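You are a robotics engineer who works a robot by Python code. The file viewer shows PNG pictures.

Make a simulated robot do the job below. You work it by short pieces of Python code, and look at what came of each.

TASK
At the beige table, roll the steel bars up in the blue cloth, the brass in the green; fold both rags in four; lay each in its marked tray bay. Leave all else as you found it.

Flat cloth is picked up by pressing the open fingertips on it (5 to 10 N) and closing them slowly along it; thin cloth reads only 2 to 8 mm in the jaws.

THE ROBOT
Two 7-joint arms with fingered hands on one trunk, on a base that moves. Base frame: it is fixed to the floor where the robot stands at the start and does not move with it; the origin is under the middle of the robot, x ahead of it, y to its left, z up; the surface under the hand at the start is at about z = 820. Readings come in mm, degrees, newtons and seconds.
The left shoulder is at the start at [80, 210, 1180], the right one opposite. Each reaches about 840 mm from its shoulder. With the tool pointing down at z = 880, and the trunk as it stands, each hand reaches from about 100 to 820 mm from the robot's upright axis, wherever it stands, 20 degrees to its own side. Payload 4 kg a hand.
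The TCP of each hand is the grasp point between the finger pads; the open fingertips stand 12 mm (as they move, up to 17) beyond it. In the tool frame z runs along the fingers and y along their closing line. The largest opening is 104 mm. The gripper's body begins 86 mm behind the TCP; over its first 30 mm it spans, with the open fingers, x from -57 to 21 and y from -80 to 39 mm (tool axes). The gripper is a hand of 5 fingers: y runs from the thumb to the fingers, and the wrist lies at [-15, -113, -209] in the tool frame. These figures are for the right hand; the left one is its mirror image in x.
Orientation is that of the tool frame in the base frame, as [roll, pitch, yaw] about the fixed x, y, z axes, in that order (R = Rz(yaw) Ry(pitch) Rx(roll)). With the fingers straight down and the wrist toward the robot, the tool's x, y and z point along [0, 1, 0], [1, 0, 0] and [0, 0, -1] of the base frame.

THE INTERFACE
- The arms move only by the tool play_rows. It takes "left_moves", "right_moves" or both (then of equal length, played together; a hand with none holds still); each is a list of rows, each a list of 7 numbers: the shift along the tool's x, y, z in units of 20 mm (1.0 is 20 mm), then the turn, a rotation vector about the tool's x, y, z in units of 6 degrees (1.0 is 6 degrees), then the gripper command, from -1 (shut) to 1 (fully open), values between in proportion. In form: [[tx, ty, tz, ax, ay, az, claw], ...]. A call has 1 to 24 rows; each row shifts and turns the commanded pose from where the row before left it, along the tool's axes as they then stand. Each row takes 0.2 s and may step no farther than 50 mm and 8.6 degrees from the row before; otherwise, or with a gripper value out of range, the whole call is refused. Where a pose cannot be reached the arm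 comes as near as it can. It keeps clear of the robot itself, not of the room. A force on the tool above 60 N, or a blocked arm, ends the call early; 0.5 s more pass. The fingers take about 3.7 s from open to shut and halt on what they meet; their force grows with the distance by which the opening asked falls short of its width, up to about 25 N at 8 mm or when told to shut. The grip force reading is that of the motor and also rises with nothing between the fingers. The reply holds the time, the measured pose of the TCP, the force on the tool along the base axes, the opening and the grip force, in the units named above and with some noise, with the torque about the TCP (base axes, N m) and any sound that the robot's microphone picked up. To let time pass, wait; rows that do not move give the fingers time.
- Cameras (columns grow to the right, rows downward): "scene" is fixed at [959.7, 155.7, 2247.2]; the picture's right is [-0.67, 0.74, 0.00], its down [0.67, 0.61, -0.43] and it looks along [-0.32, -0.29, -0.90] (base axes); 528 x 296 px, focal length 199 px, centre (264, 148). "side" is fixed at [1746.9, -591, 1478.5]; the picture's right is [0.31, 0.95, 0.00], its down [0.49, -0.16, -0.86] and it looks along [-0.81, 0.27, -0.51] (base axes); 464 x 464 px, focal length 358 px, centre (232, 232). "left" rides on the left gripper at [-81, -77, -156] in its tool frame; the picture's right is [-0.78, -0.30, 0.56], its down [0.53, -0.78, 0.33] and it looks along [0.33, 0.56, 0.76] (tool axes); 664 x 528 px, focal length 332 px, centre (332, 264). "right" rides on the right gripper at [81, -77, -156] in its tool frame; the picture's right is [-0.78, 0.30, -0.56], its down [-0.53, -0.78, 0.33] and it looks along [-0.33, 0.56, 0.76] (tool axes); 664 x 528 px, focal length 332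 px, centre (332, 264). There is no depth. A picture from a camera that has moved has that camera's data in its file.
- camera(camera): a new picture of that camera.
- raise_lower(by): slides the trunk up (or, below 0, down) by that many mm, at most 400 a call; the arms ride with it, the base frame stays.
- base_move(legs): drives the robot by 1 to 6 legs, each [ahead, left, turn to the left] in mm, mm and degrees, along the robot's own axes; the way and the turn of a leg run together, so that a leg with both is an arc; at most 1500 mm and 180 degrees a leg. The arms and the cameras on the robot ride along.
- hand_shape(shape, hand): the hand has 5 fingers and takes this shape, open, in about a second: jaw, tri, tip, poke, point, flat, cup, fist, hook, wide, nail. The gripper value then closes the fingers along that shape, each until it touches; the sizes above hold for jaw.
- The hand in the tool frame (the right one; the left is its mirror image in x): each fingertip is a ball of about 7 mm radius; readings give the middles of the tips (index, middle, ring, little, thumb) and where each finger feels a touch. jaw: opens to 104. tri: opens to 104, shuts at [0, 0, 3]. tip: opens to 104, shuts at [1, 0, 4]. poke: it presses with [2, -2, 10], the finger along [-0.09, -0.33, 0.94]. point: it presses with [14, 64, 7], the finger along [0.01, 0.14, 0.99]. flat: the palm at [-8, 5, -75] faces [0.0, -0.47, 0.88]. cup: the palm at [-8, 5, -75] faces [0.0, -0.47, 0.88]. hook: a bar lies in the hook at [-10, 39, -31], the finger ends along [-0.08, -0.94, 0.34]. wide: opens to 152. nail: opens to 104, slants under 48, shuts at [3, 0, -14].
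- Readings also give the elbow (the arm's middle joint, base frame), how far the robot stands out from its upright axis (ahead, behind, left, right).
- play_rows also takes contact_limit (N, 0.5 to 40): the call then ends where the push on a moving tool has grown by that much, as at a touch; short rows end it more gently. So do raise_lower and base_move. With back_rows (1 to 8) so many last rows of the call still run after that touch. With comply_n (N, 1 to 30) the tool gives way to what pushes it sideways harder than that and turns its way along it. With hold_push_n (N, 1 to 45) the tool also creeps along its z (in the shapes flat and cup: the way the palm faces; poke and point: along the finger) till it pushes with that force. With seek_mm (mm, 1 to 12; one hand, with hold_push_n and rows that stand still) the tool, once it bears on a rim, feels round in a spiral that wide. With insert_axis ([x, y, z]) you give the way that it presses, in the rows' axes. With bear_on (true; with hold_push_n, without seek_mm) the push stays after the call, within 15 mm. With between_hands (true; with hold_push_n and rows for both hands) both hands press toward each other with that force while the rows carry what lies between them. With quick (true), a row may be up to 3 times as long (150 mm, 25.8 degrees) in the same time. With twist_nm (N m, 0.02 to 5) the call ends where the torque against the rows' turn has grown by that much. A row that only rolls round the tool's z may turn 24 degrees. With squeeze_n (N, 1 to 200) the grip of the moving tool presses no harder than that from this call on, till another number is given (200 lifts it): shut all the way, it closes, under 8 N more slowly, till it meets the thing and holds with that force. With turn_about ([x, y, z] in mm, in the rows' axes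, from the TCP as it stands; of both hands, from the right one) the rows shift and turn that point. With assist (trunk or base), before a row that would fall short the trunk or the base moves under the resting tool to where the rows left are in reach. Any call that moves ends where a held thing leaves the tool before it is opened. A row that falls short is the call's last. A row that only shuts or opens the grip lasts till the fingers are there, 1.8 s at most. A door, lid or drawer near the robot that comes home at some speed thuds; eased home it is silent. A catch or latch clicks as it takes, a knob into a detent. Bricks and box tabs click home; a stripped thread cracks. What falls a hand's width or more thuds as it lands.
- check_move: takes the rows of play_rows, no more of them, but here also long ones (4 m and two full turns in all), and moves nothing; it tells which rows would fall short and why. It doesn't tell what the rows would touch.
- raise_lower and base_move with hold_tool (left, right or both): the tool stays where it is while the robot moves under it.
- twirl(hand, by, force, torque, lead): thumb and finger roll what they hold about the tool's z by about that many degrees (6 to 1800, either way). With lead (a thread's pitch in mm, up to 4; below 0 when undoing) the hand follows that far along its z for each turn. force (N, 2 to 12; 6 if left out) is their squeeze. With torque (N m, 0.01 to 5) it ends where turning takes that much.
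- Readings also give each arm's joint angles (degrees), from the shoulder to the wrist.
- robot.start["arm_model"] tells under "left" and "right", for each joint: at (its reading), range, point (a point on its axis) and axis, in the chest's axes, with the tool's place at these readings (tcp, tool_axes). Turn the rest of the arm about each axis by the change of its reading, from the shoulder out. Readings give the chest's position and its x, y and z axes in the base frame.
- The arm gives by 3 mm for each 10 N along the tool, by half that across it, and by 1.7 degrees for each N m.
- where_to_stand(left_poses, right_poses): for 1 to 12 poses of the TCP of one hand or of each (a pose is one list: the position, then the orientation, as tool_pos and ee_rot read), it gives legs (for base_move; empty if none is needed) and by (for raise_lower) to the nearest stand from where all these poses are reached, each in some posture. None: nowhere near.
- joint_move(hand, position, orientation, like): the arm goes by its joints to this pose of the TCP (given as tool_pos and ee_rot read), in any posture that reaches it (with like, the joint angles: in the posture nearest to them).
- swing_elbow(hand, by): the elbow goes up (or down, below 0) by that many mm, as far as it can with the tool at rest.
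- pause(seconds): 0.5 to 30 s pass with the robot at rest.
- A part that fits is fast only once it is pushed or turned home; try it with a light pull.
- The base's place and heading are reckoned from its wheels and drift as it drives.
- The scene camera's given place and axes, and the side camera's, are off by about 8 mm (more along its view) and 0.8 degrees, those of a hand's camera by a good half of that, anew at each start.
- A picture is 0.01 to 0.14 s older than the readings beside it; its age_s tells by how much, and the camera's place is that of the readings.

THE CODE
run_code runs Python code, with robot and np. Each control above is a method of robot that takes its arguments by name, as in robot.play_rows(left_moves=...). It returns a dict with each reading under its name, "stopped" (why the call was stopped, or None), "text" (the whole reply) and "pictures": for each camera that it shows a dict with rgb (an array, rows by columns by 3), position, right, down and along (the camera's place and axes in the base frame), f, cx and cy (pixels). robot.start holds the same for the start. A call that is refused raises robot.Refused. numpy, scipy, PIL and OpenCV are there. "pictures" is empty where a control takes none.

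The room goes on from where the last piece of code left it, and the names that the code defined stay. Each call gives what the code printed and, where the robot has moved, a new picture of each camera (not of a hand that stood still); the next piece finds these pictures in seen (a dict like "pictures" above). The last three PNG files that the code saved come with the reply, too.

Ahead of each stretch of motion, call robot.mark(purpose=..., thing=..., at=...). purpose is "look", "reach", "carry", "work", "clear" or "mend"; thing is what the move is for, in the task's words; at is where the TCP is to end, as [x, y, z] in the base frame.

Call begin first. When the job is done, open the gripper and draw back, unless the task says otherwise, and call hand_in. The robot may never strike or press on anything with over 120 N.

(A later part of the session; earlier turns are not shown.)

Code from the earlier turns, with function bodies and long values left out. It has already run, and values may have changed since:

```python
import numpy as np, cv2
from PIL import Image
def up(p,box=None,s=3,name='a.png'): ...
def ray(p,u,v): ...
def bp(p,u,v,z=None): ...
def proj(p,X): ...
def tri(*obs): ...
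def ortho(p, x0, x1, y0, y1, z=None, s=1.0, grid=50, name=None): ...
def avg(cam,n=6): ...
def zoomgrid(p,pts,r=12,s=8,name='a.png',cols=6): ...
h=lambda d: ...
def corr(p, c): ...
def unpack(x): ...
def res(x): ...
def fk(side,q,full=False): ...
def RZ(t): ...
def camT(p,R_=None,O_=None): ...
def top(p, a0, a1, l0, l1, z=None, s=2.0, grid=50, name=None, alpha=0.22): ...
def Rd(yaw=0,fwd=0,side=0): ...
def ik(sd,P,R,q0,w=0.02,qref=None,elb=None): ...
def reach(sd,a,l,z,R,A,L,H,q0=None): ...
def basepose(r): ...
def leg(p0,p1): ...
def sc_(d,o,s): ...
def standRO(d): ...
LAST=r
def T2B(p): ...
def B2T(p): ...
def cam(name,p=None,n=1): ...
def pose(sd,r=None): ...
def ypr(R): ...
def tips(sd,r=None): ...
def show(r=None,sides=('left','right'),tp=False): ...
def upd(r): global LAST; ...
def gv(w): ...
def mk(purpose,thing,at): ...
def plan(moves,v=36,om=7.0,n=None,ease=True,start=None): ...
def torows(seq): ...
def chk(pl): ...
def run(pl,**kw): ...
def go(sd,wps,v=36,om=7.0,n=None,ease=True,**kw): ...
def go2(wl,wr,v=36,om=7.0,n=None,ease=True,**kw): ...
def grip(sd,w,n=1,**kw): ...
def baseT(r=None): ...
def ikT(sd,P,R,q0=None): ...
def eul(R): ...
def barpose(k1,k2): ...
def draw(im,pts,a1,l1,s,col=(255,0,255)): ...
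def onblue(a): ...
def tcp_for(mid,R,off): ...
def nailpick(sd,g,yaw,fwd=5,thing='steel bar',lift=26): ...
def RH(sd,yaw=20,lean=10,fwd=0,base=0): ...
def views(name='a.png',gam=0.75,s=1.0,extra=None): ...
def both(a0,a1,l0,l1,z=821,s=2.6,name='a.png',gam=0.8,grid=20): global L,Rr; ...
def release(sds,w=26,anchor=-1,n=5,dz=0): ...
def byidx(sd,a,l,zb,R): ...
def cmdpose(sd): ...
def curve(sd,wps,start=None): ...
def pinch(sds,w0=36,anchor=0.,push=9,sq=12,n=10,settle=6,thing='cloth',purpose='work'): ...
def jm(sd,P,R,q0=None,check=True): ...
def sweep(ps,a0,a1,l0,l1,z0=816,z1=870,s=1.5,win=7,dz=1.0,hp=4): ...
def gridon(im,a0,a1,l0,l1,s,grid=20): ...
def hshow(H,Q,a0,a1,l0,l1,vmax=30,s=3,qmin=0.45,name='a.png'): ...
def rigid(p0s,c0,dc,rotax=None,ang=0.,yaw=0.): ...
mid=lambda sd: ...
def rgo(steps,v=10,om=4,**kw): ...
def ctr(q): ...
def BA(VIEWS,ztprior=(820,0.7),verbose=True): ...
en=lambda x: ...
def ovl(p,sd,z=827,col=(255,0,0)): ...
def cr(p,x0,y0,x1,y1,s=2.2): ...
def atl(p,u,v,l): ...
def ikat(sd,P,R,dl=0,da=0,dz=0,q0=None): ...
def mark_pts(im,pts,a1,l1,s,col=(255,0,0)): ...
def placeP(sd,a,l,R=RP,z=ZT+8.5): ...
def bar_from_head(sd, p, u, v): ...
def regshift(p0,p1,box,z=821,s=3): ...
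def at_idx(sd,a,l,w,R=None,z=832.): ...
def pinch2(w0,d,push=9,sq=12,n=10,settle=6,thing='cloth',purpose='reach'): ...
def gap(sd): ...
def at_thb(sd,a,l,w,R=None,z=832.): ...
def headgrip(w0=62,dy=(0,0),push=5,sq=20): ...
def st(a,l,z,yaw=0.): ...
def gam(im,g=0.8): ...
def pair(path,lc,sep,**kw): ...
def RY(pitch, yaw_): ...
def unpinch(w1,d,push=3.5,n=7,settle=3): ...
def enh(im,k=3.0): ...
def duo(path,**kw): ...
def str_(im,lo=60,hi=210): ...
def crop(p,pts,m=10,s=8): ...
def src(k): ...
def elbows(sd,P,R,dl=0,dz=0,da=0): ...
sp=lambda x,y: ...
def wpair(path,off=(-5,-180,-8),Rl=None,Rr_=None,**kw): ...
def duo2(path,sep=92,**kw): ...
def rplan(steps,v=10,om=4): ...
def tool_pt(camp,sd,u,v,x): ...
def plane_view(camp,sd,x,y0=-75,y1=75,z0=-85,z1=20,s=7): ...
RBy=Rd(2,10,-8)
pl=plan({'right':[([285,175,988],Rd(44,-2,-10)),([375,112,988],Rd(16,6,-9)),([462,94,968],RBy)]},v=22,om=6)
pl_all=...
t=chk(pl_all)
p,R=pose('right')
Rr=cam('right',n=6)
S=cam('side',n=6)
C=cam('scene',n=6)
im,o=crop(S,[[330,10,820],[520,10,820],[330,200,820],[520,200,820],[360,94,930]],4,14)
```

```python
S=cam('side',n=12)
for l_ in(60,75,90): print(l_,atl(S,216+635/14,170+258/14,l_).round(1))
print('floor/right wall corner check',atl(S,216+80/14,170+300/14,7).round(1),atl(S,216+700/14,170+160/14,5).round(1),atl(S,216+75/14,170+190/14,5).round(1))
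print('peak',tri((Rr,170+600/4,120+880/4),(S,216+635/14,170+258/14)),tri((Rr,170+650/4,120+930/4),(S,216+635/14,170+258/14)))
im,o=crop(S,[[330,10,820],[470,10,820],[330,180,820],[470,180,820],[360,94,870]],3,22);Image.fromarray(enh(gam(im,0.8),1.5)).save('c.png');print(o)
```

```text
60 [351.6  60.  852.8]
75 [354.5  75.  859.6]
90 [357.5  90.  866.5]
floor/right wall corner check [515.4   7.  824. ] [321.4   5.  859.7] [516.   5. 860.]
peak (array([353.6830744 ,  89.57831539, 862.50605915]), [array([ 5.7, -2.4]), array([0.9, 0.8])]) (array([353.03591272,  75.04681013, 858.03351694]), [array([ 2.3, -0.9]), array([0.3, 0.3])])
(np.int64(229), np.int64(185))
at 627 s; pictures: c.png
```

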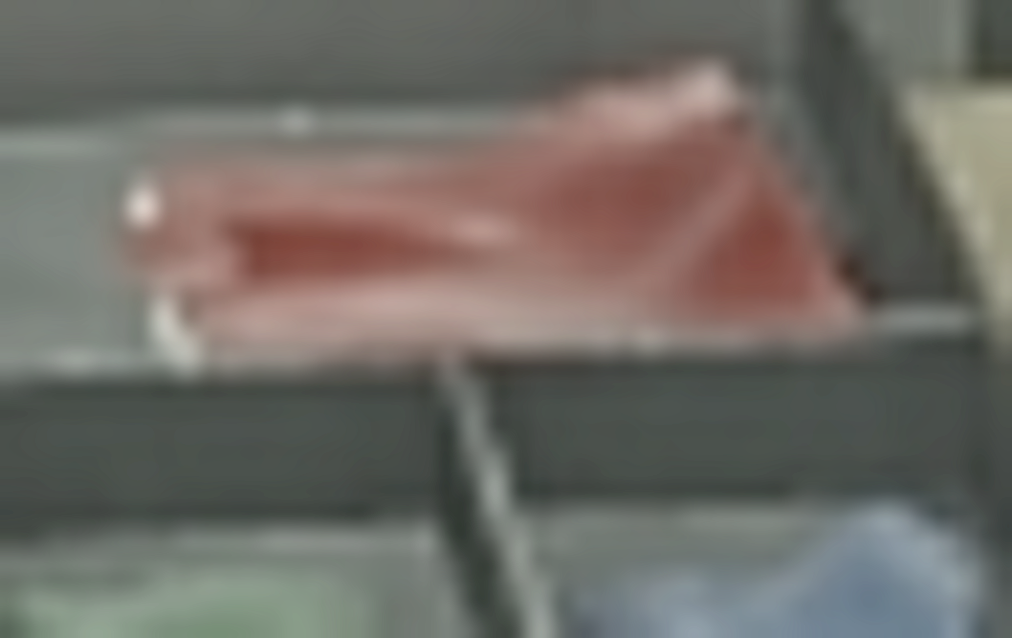

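```python
mk('work','red rag',[374,76,837])
R0p=Rd(0,0,0)
go('right',[([385,82,905],Rd(4,0,0),40),([408,77,862],R0p,40),([394,76,847],R0p,40),([374,76,837],R0p,40)],v=17,om=5);show(sides=['right'],tp=True)
Rr0=cam('right',n=2)
mk('clear','red rag',[310,150,930])
go('right',[([374,77,868],R0p,40),([345,100,912],Rd(10,0,0),40),([308,150,930],Rd(24,0,0),40)],v=18);show(sides=['right'])
Rr=cam('right',n=6);S=cam('side',n=10);C=cam('scene',n=6);RV3=Rr
Image.fromarray(np.hstack([enh(gam(top(X,310,530,-10,200,z=830,s=3.3,grid=20),0.7),1.5) for X in(Rr,C)])).save('a.png')
im,o=crop(S,[[330,10,820],[470,10,820],[330,180,820],[470,180,820],[360,94,870]],3,22);Image.fromarray(enh(gam(im,0.8),1.5)).save('c.png');print(o)
Image.fromarray(enh(gam(cv2.resize(Rr0['rgb'][160:420,170:430],None,fx=4,fy=4,interpolation=cv2.INTER_CUBIC),0.7),1.5)).save('b.png')
```

```text
t 629.8 stopped: None chest z 1296.5
  right [374.6  75.5 837.5] ypr [-0.1  0.2  0.1] F [1.9 0.1 2.1] w 40.3 gf 0.2 q [ 31  36  10  52  20 -60 -47] elb [  26  251 1041]
    tips [[-0.2, 26.8, 3.3], [-8.0, -3.7, -47.4], [-25.1, -7.0, -54.6], [-36.0, -8.7, -61.7], [-0.4, -27.3, 2.8]] low 7.3
  > right joints allow a turn about the tool's z of: [110.0, -40.0]
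t 632.2 stopped: None chest z 1296.4
  right [307.6 150.3 929.8] ypr [23.7 -0.3 -0.2] F [ 1.2 -1.1 -0.1] w 40.0 gf 0.0 q [ 31  28   7  81  28 -90 -57] elb [  -6  268 1023]
  > right joints allow a turn about the tool's z of: [220.0, -130.0]
(np.int64(229), np.int64(185))
at 632 s; pictures: scene, right, side, a.png, c.png, b.png
```

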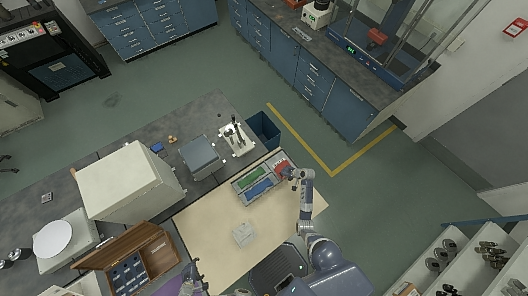

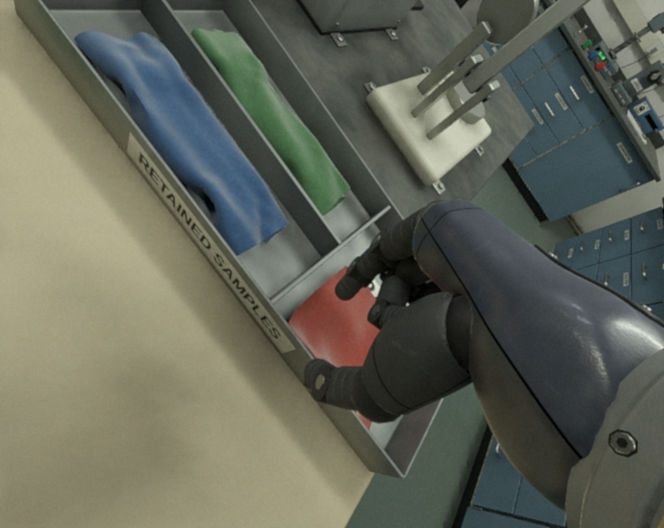

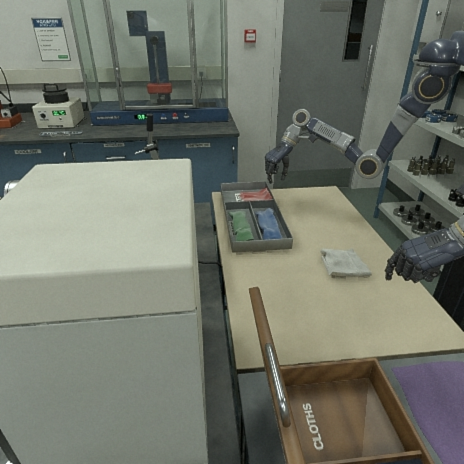

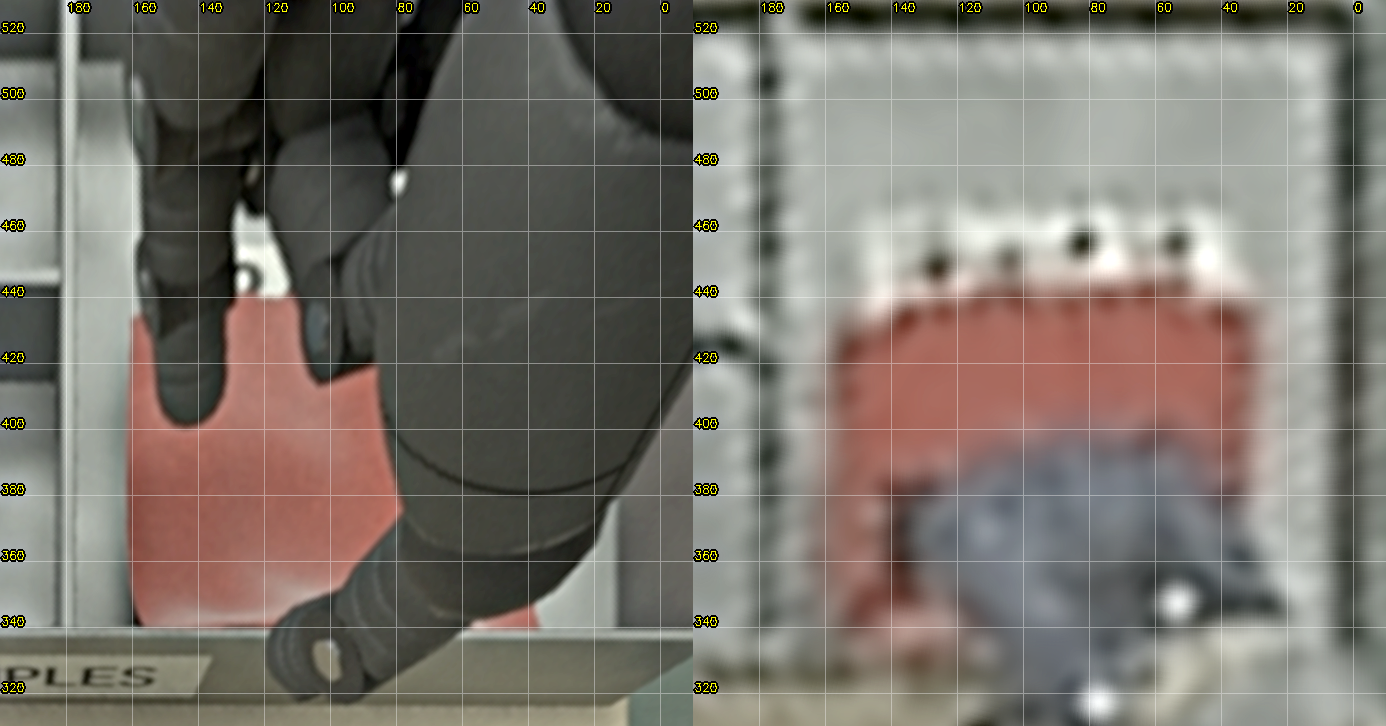

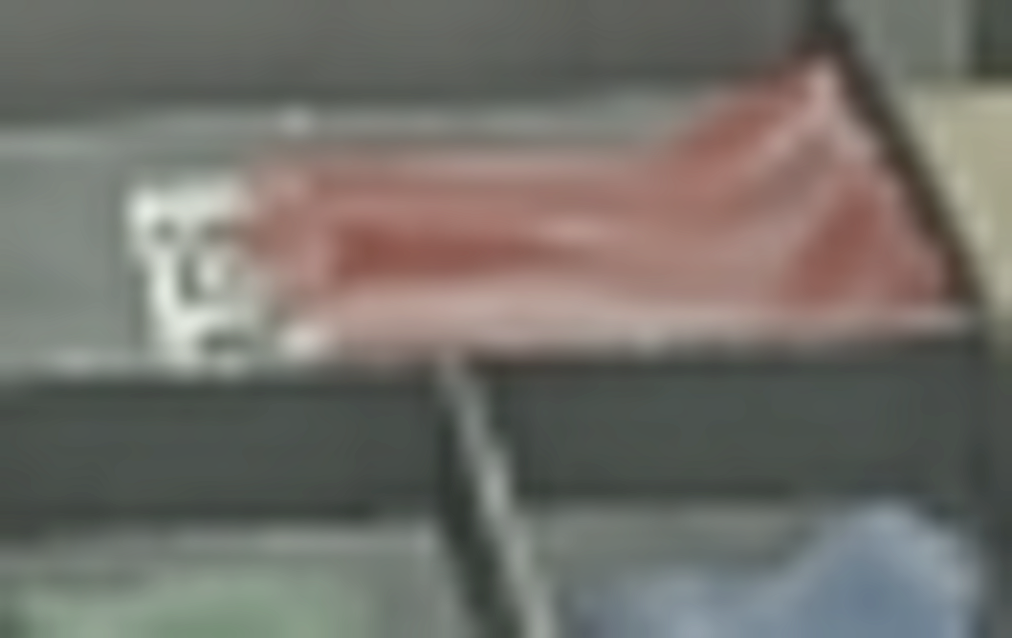

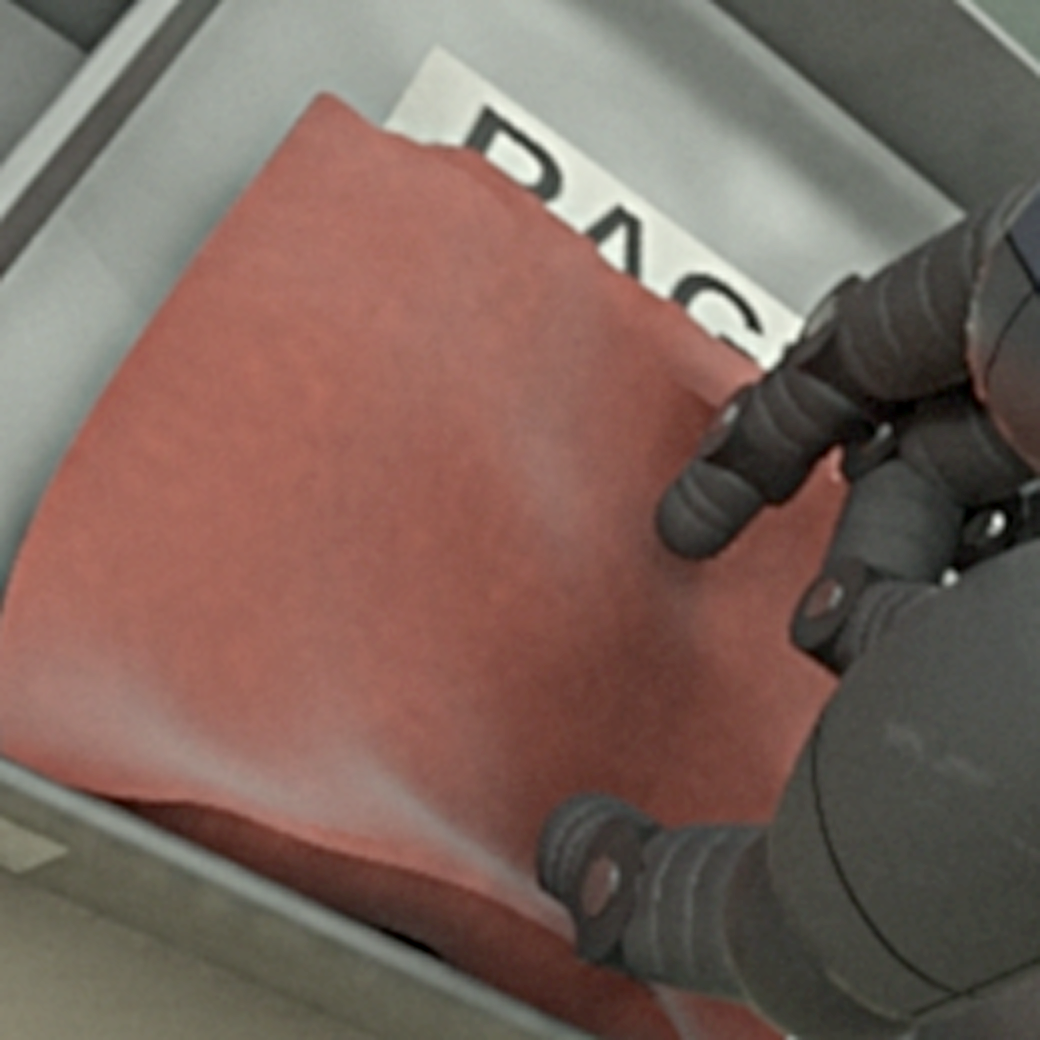

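```python
for l_ in(35,50,65): print(l_,atl(S,229+820/22,185+62/22,l_).round(1))
qr=np.array(LAST['right_joint angles']);print(baseT())
for dl,da,dz in((-150,8,0),(-150,8,-60),(-200,8,-40),(-200,0,-80)):
  print('base l',538+dl,'chest',1296+dz)
  for nm,P,R in[('carry',[300,330,985],Rd(45,0)),('bay hi',[368,93,988],Rd(2,0)),('touch',[366,93,945],Rd(0,0)),('mid',[430,93,912],Rd(0,-8)),('end',[474,93,842],Rd(0,-20)),('end30',[470,93,842],Rd(0,-28))]:
    print('  ',nm,ikat('right',P,R,dl=dl,da=da,dz=dz,q0=qr))
```

```text
35 [325.3  35.  843. ]
50 [328.5  50.  849.9]
65 [331.7  65.  856.7]
[-1.91650638e+02  5.37484281e+02  1.35321375e-01]
base l 388 chest 1296
   carry ([-1, 24, -11, 100, 23, -90, -25], np.float64(0.0), [-3, 179, 1014])
   bay hi ([14, 29, 3, 92, 10, -86, -17], np.float64(0.0), [20, 150, 1025])
   touch ([14, 24, 3, 89, 9, -78, -16], np.float64(0.0), [-2, 156, 1015])
   mid ([12, 39, 2, 63, 6, -74, -14], np.float64(0.0), [66, 145, 1052])
   end ([11, 64, -7, 8, 10, -56, -12], np.float64(0.1), [151, 127, 1149])
   end30 ([10, 67, -9, 4, 10, -58, -10], np.float64(14.3), [158, 129, 1162])
base l 388 chest 1236
   carry ([-3, 32, -9, 103, 24, -100, -21], np.float64(0.0), [36, 184, 972])
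   bay hi ([14, 37, 3, 95, 10, -96, -15], np.float64(0.0), [54, 142, 985])
   touch ([14, 31, 3, 94, 8, -89, -14], np.float64(0.0), [27, 149, 969])
   mid ([12, 44, 1, 68, 5, -83, -12], np.float64(0.0), [83, 141, 1006])
   end ([12, 61, -4, 26, 7, -70, -10], np.float64(0.0), [142, 128, 1075])
   end30 ([10, 73, -9, 4, 10, -67, -10], np.float64(3.0), [170, 126, 1130])
base l 338 chest 1256
   carry ([-9, 31, -12, 99, 20, -94, -16], np.float64(0.0), [31, 148, 989])
   bay hi ([8, 32, 1, 97, 6, -93, -9], np.float64(0.0), [37, 110, 993])
   touch ([8, 27, 0, 95, 5, -85, -7], np.float64(0.0), [10, 114, 980])
   mid ([7, 40, 0, 69, 3, -81, -6], np.float64(0.0), [73, 110, 1015])
   end ([7, 59, -5, 26, 5, -68, -5], np.float64(0.0), [139, 100, 1084])
   end30 ([6, 71, -9, 4, 10, -65, -5], np.float64(2.5), [170, 100, 1140])
base l 338 chest 1216
   carry ([-10, 38, -10, 99, 21, -100, -15], np.float64(0.0), [52, 156, 967])
   bay hi ([8, 39, 1, 96, 6, -98, -8], np.float64(0.0), [59, 107, 972])
   touch ([8, 33, 1, 95, 5, -91, -7], np.float64(0.0), [31, 111, 954])
   mid ([7, 45, 0, 69, 3, -86, -6], np.float64(0.0), [84, 108, 991])
   end ([7, 62, -5, 28, 5, -73, -5], np.float64(0.0), [140, 100, 1057])
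   end30 ([5, 75, -9, 4, 10, -70, -5], np.float64(0.8), [169, 100, 1119])
at 632 s; pictures: none, as the robot has not moved
```

```python
RWh=Rd(90,0,0)
pl=plan({'right':[([250,360,925],Rd(56,0,0),36),([196,570,900],Rd(84,0,0),34),([184,626,876],RWh,34)]},v=38,om=7)
t=chk(pl)
if 'every row' in t:
    mk('reach','white rag',[185,628,832])
    run(pl);show(tp=True);print(tips('right')[[0,4]].round(1))
    Rr=cam('right',n=6);L=cam('left',n=6);C=cam('scene',n=8)
    Image.fromarray(np.hstack([enh(gam(top(X,100,280,500,680,z=828,s=3.8,grid=20)),2) for X in(L,Rr)])).save('a.png')
    Image.fromarray(enh(gam(top(C,300,540,-10,490,z=830,s=2.6,grid=20),0.8),1.5)).save('b.png')
```

```text
check(15 rows): every row is in reach
right fingertips at the last pose, as now bent (base frame): [[1103.0, 11.0, 875.0], [1070.0, 9.0, 926.0], [1064.0, -7.0, 934.0], [1061.0, -17.0, 941.0], [1049.0, 22.0, 875.0]]
t 635.6 stopped: None chest z 1296.4
  left [170.3 850.5 986.1] ypr [-10.   -0.3 -10.2] F [ 0.8 -1.3  0.6] w 72.0 gf 0.2 q [  15    8   31  119   33 -108  -37] elb [-85 747 997]
    tips [[0.0, 42.0, 3.2], [8.8, -4.0, -46.9], [25.5, -6.8, -56.3], [36.4, -7.8, -61.7], [0.1, -42.5, 2.9]] low 155.7
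  right [182.3 626.9 878. ] ypr [90.1  0.3  0.1] F [ 2.9 -0.4  0.4] w 36.8 gf 0.1 q [-12  18 -24  85  37 -79 -54] elb [ -35  338 1006]
    tips [[0.5, 24.0, 4.1], [-9.6, -4.5, -47.3], [-25.1, -7.0, -54.6], [-38.1, -8.4, -62.2], [0.4, -25.1, 2.0]] low 47.0
  > right joints allow a turn about the tool's z of: [230.0, -140.0]
[[181.8 650.9 874. ]
 [182.  601.8 875.9]]
at 636 s; pictures: scene, right, side, a.png, b.png
```

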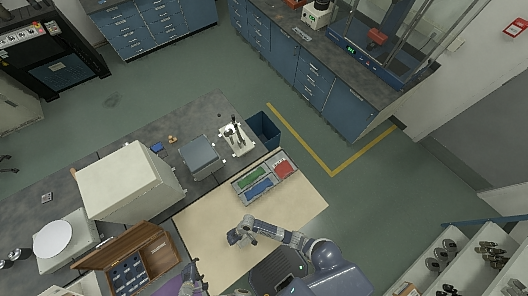

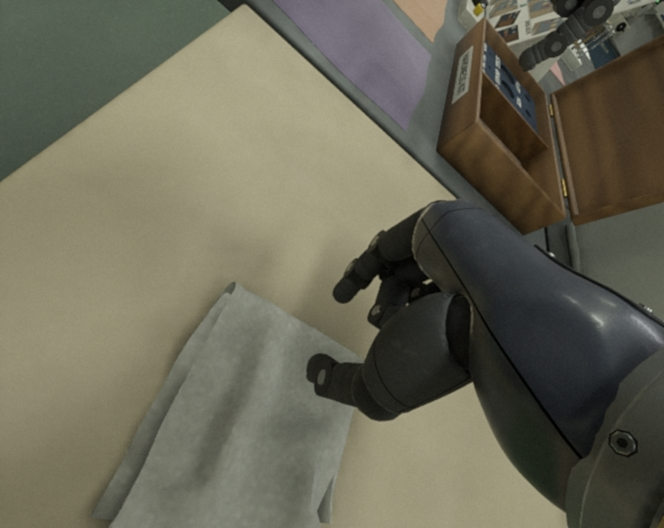

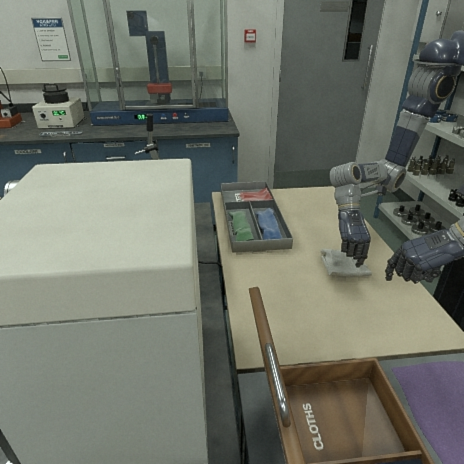

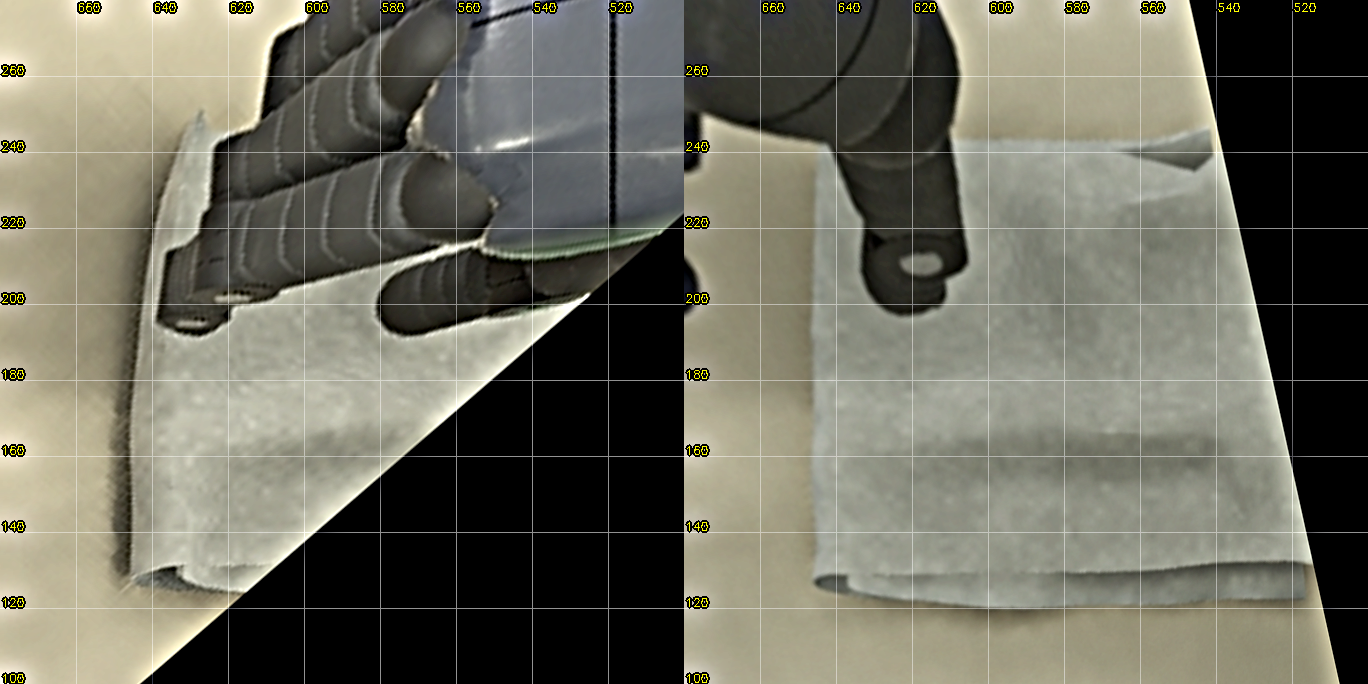

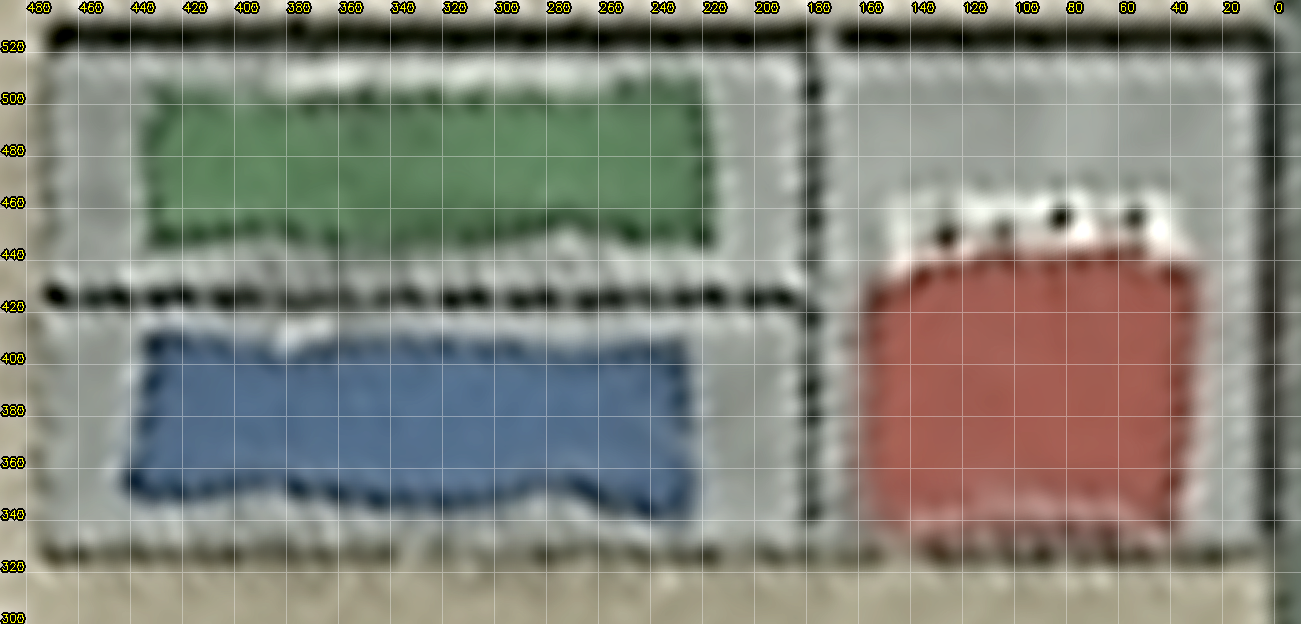

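```python
PWc=np.array([184.5,629.5,832.])
go('right',[(PWc+[0,0,22],RWh,34),(PWc+[0,0,2],RWh,34)],v=13);print(tips('right')[[0,4]].round(1),LAST['stopped'])
Rr0=cam('right')
pinch2({'right':34},{'right':np.zeros(3)},push=10,n=10,settle=5,thing='white rag')
Rr=cam('right',n=2);L=cam('left',n=2)
Image.fromarray(enh(gam(np.hstack([cv2.resize(X['rgb'][240:500,170:400],None,fx=3,fy=3,interpolation=cv2.INTER_CUBIC) for X in(Rr0,Rr)]),0.7),1.5)).save('a.png')
Image.fromarray(enh(gam(cv2.resize(L['rgb'][80:310,490:664],None,fx=4,fy=4,interpolation=cv2.INTER_CUBIC),0.7),1.5)).save('b.png')
```

```text
[[183.9 652.7 830.7]
 [184.1 603.6 832.8]] None
t 642.1 stopped: None chest z 1296.5
  right [185.6 628.9 831.2] ypr [90.   0.1 -0.4] F [ 0.6 -1.  10.8] w 10.6 gf 12.2 q [-13  17 -24  78  38 -72 -58] elb [ -42  338 1004]
    tips [[0.9, 9.1, 2.9], [-8.1, -2.0, -59.0], [-23.8, -3.4, -66.3], [-36.5, -4.8, -71.8], [0.8, -6.5, 0.3]] low 1.3
  > left_mean force: [-1.58, 0.18, 1.41]
  > right_mean force: [-0.86, -0.68, 9.37]
  > right_touch: [[4.6, 10.5, 11.3], -, -, -, -]
  > right joints allow a turn about the tool's z of: [210.0, -130.0]
right [[184.7 638.  828.3]
 [184.8 622.4 830.9]] gap 15.8
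at 642 s; pictures: scene, right, side, a.png, b.png
```

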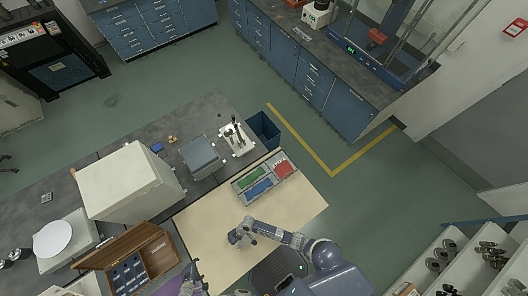

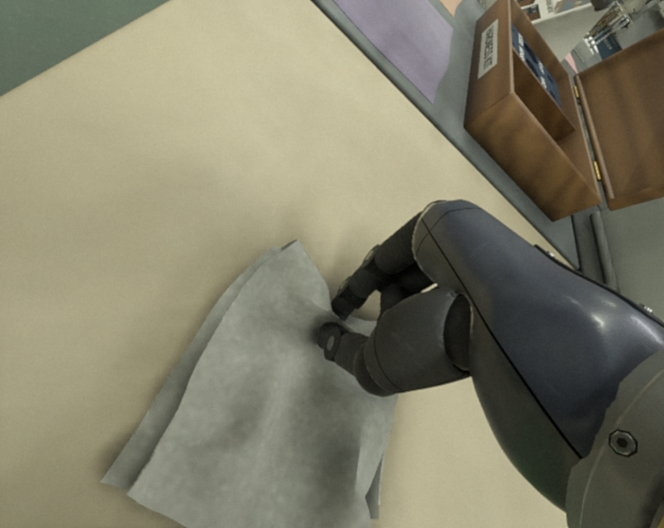

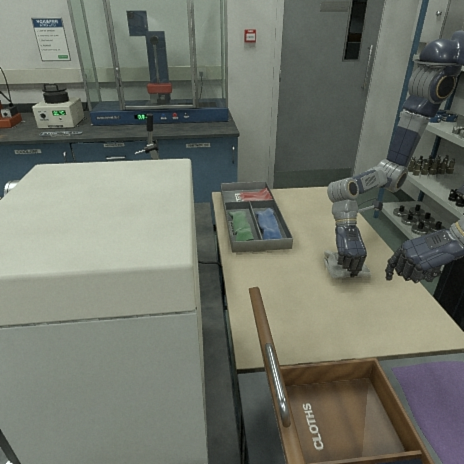

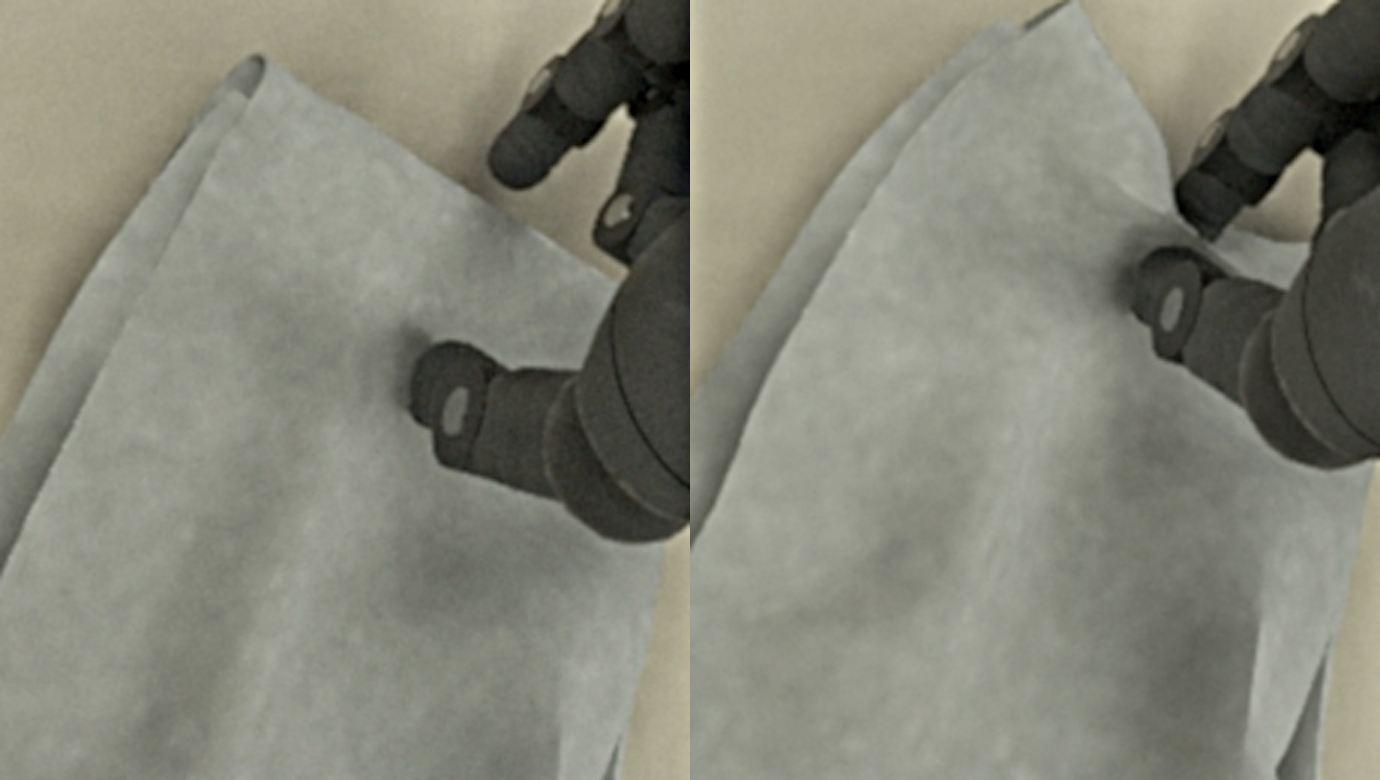

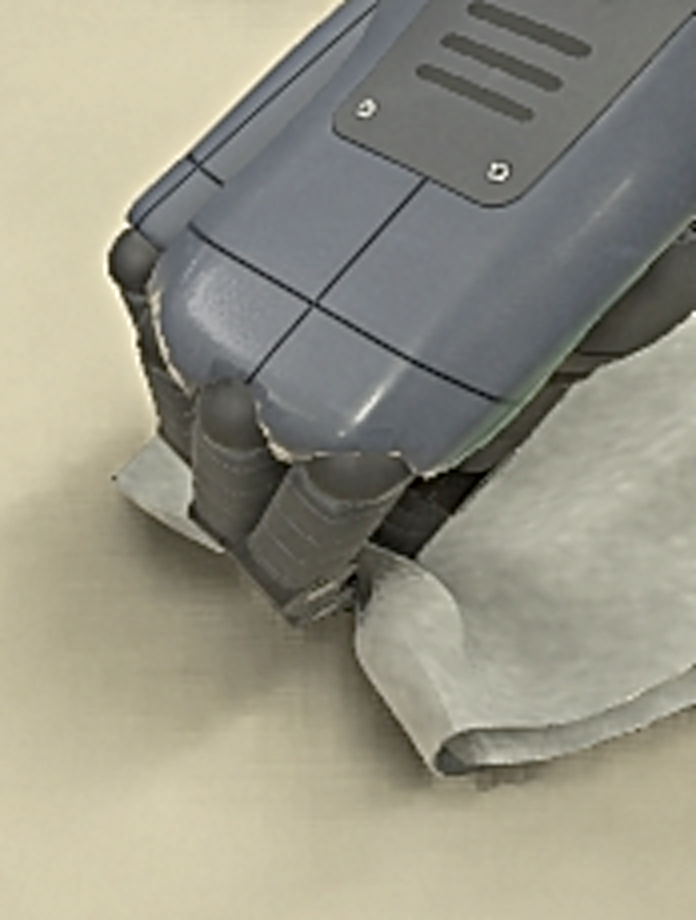

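```python
mk('carry','white rag',[474,93,842])
go('right',[([185.5,628,848],RWh),([190,612,905],RWh),([212,588,975],Rd(82,0,0))],v=15,om=5);show(sides=['right']);print(gap('right'))
Rr=cam('right',n=3);S=cam('side',n=6);L=cam('left',n=3)
Image.fromarray(enh(gam(cv2.resize(Rr['rgb'][200:460,170:430],None,fx=4,fy=4,interpolation=cv2.INTER_CUBIC),0.7),1.5)).save('a.png')
im,o=crop(L,[[130,560,840],[290,560,840],[130,620,840],[290,620,840],[130,588,990],[290,588,990]],10,4);Image.fromarray(enh(gam(im,0.8),1.5)).save('b.png')
im,o=crop(S,[[130,560,820],[300,560,820],[130,620,820],[300,620,820],[212,588,1000]],4,11);Image.fromarray(gam(im,0.8)).save('c.png');print(o)
```

```text
t 644.9 stopped: None chest z 1296.4
  right [212.  588.3 973.6] ypr [82.  -0.2  0.4] F [1.4 0.8 0.1] w 10.2 gf 11.5 q [ -9  25 -20  96  37 -94 -42] elb [  -1  340 1017]
  > right joints allow a turn about the tool's z of: [240.0, -160.0]
15.8
(np.int64(302), np.int64(210))
at 646 s; pictures: scene, right, side, a.png, b.png, c.png
```

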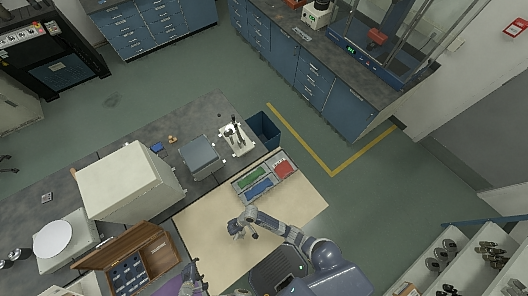

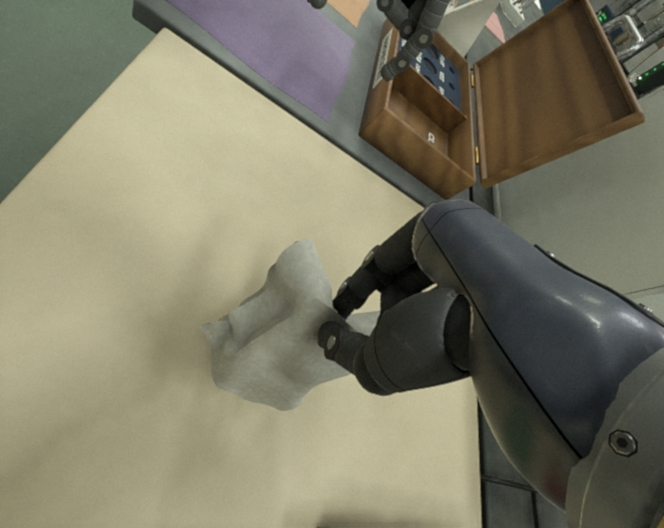

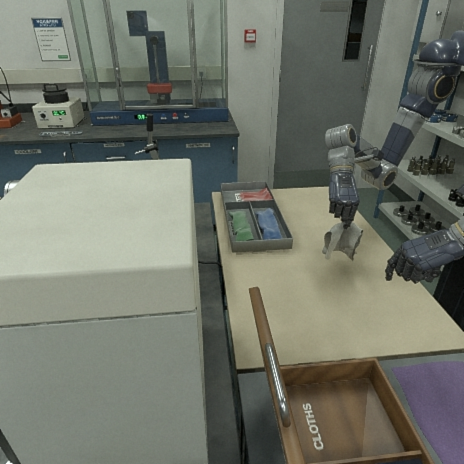

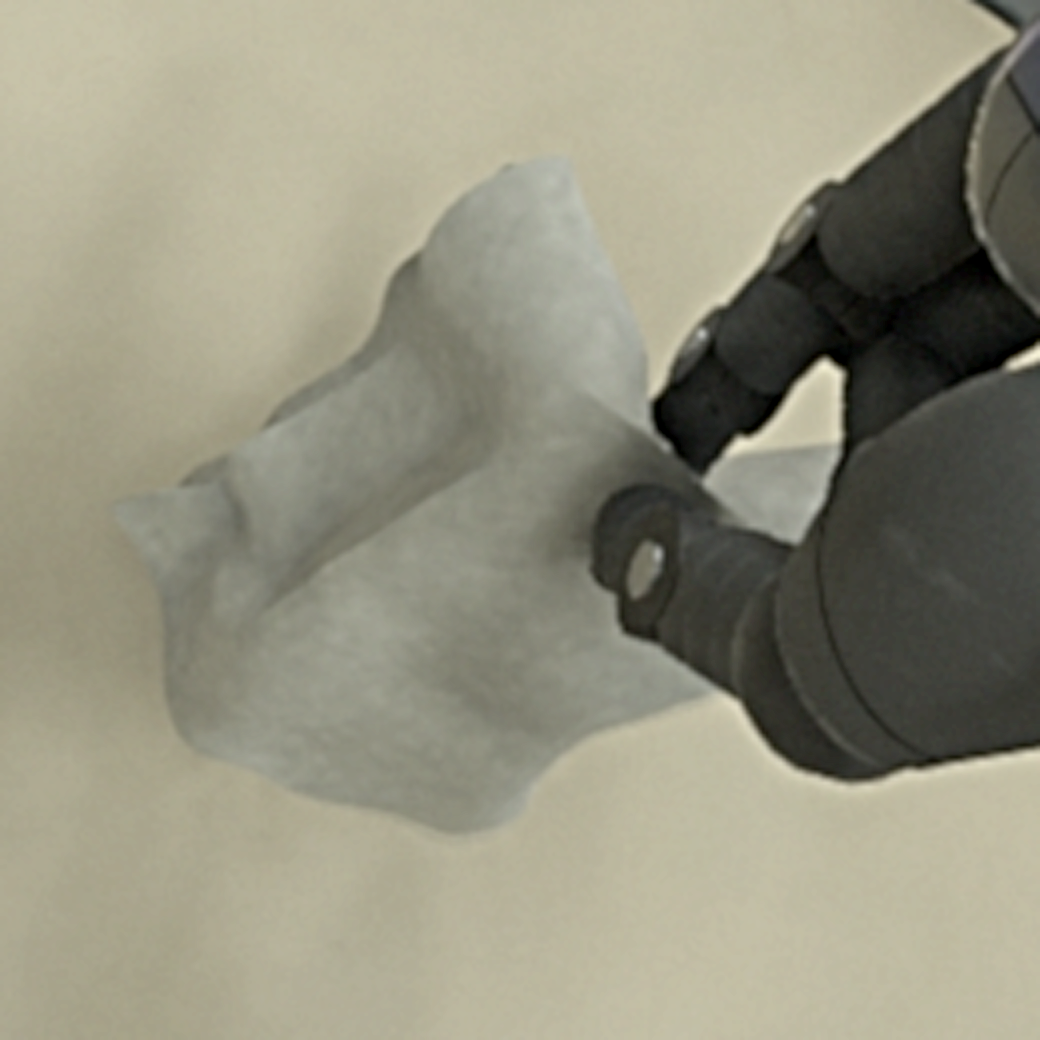

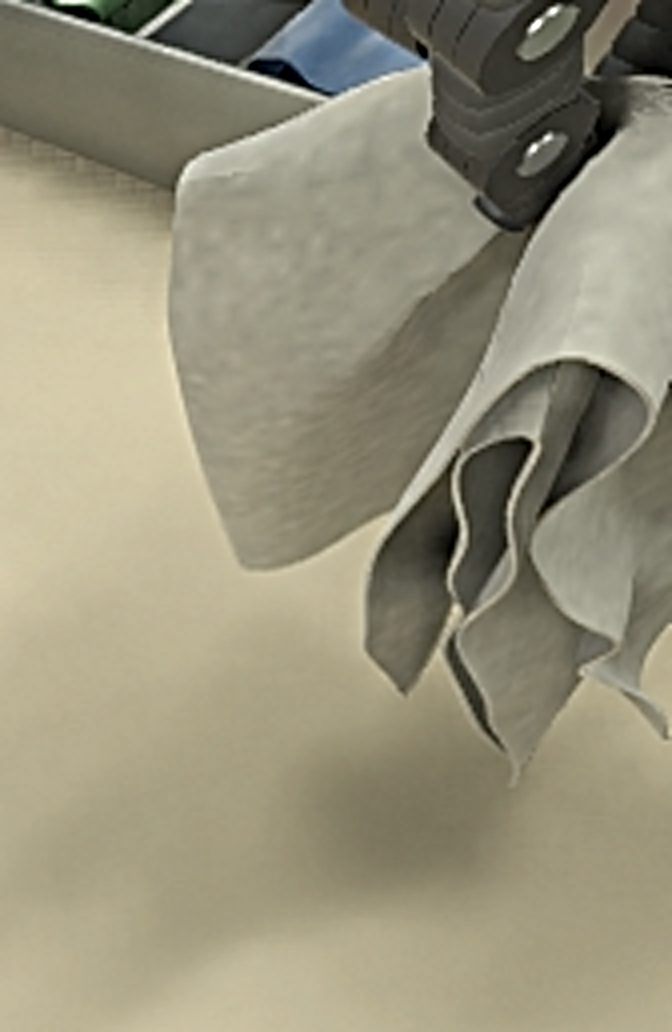

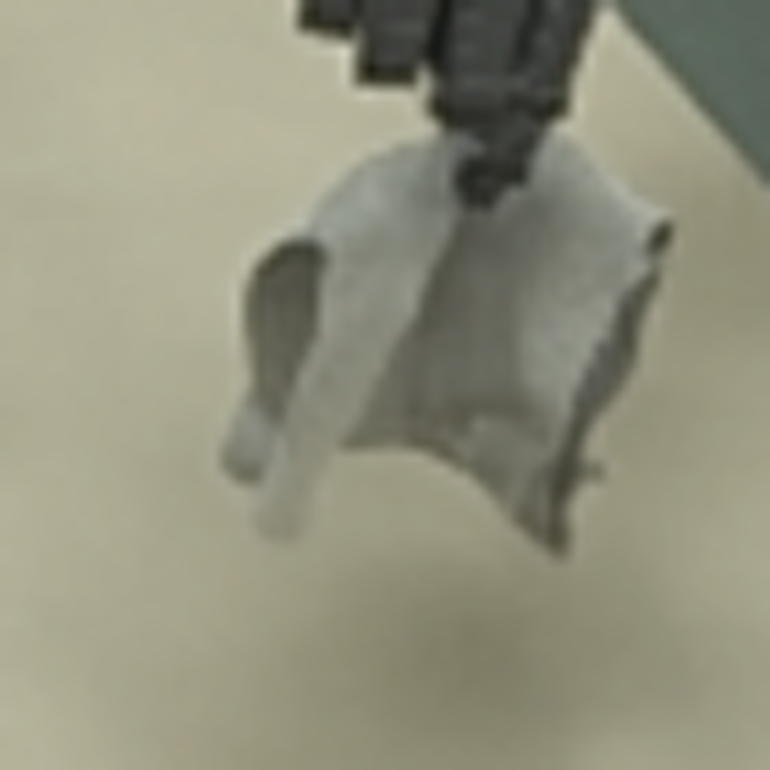

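```python
RW0=Rd(0,8,0)
wp=[([268,420,992],Rd(54,3,0)),([365,190,992],Rd(18,6,0)),([450,94,976],RW0)]
t=chk(plan({'right':wp+[([462,93,938],RW0),([422,93,925],Rd(0,16)),([392,93,853],Rd(0,30))]},v=42,om=8))
if 'every row' in t:
    mk('carry','white rag',[392,93,853])
    go('right',wp,v=26,om=6);show(sides=['right']);print(gap('right'))
    Rr=cam('right',n=3);S=cam('side',n=8)
    Image.fromarray(enh(gam(cv2.resize(Rr['rgb'][180:480,130:430],None,fx=3.5,fy=3.5,interpolation=cv2.INTER_CUBIC),0.7),1.5)).save('a.png')
    im,o=crop(S,[[330,10,820],[520,10,820],[330,200,820],[520,200,820],[460,94,1000]],4,14);Image.fromarray(gam(im,0.8)).save('c.png');print(o)
```

```text
check(19 rows): every row is in reach
right fingertips at the last pose, as now bent (base frame): [[510.0, -87.0, 855.0], [510.0, -46.0, 903.0], [494.0, -37.0, 908.0], [483.0, -31.0, 912.0], [513.0, -74.0, 849.0]]
t 651.5 stopped: None chest z 1296.4
  right [450.1  93.7 976.3] ypr [ 0.1  8.  -0.3] F [ 0.6 -0.3 -1.6] w 10.2 gf 12.1 q [ 27  46   8  59  20 -67 -36] elb [  70  240 1074]
  > right joints allow a turn about the tool's z of: [120.0, -50.0]
15.8
(np.int64(216), np.int64(154))
at 652 s; pictures: scene, right, side, a.png, c.png
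```

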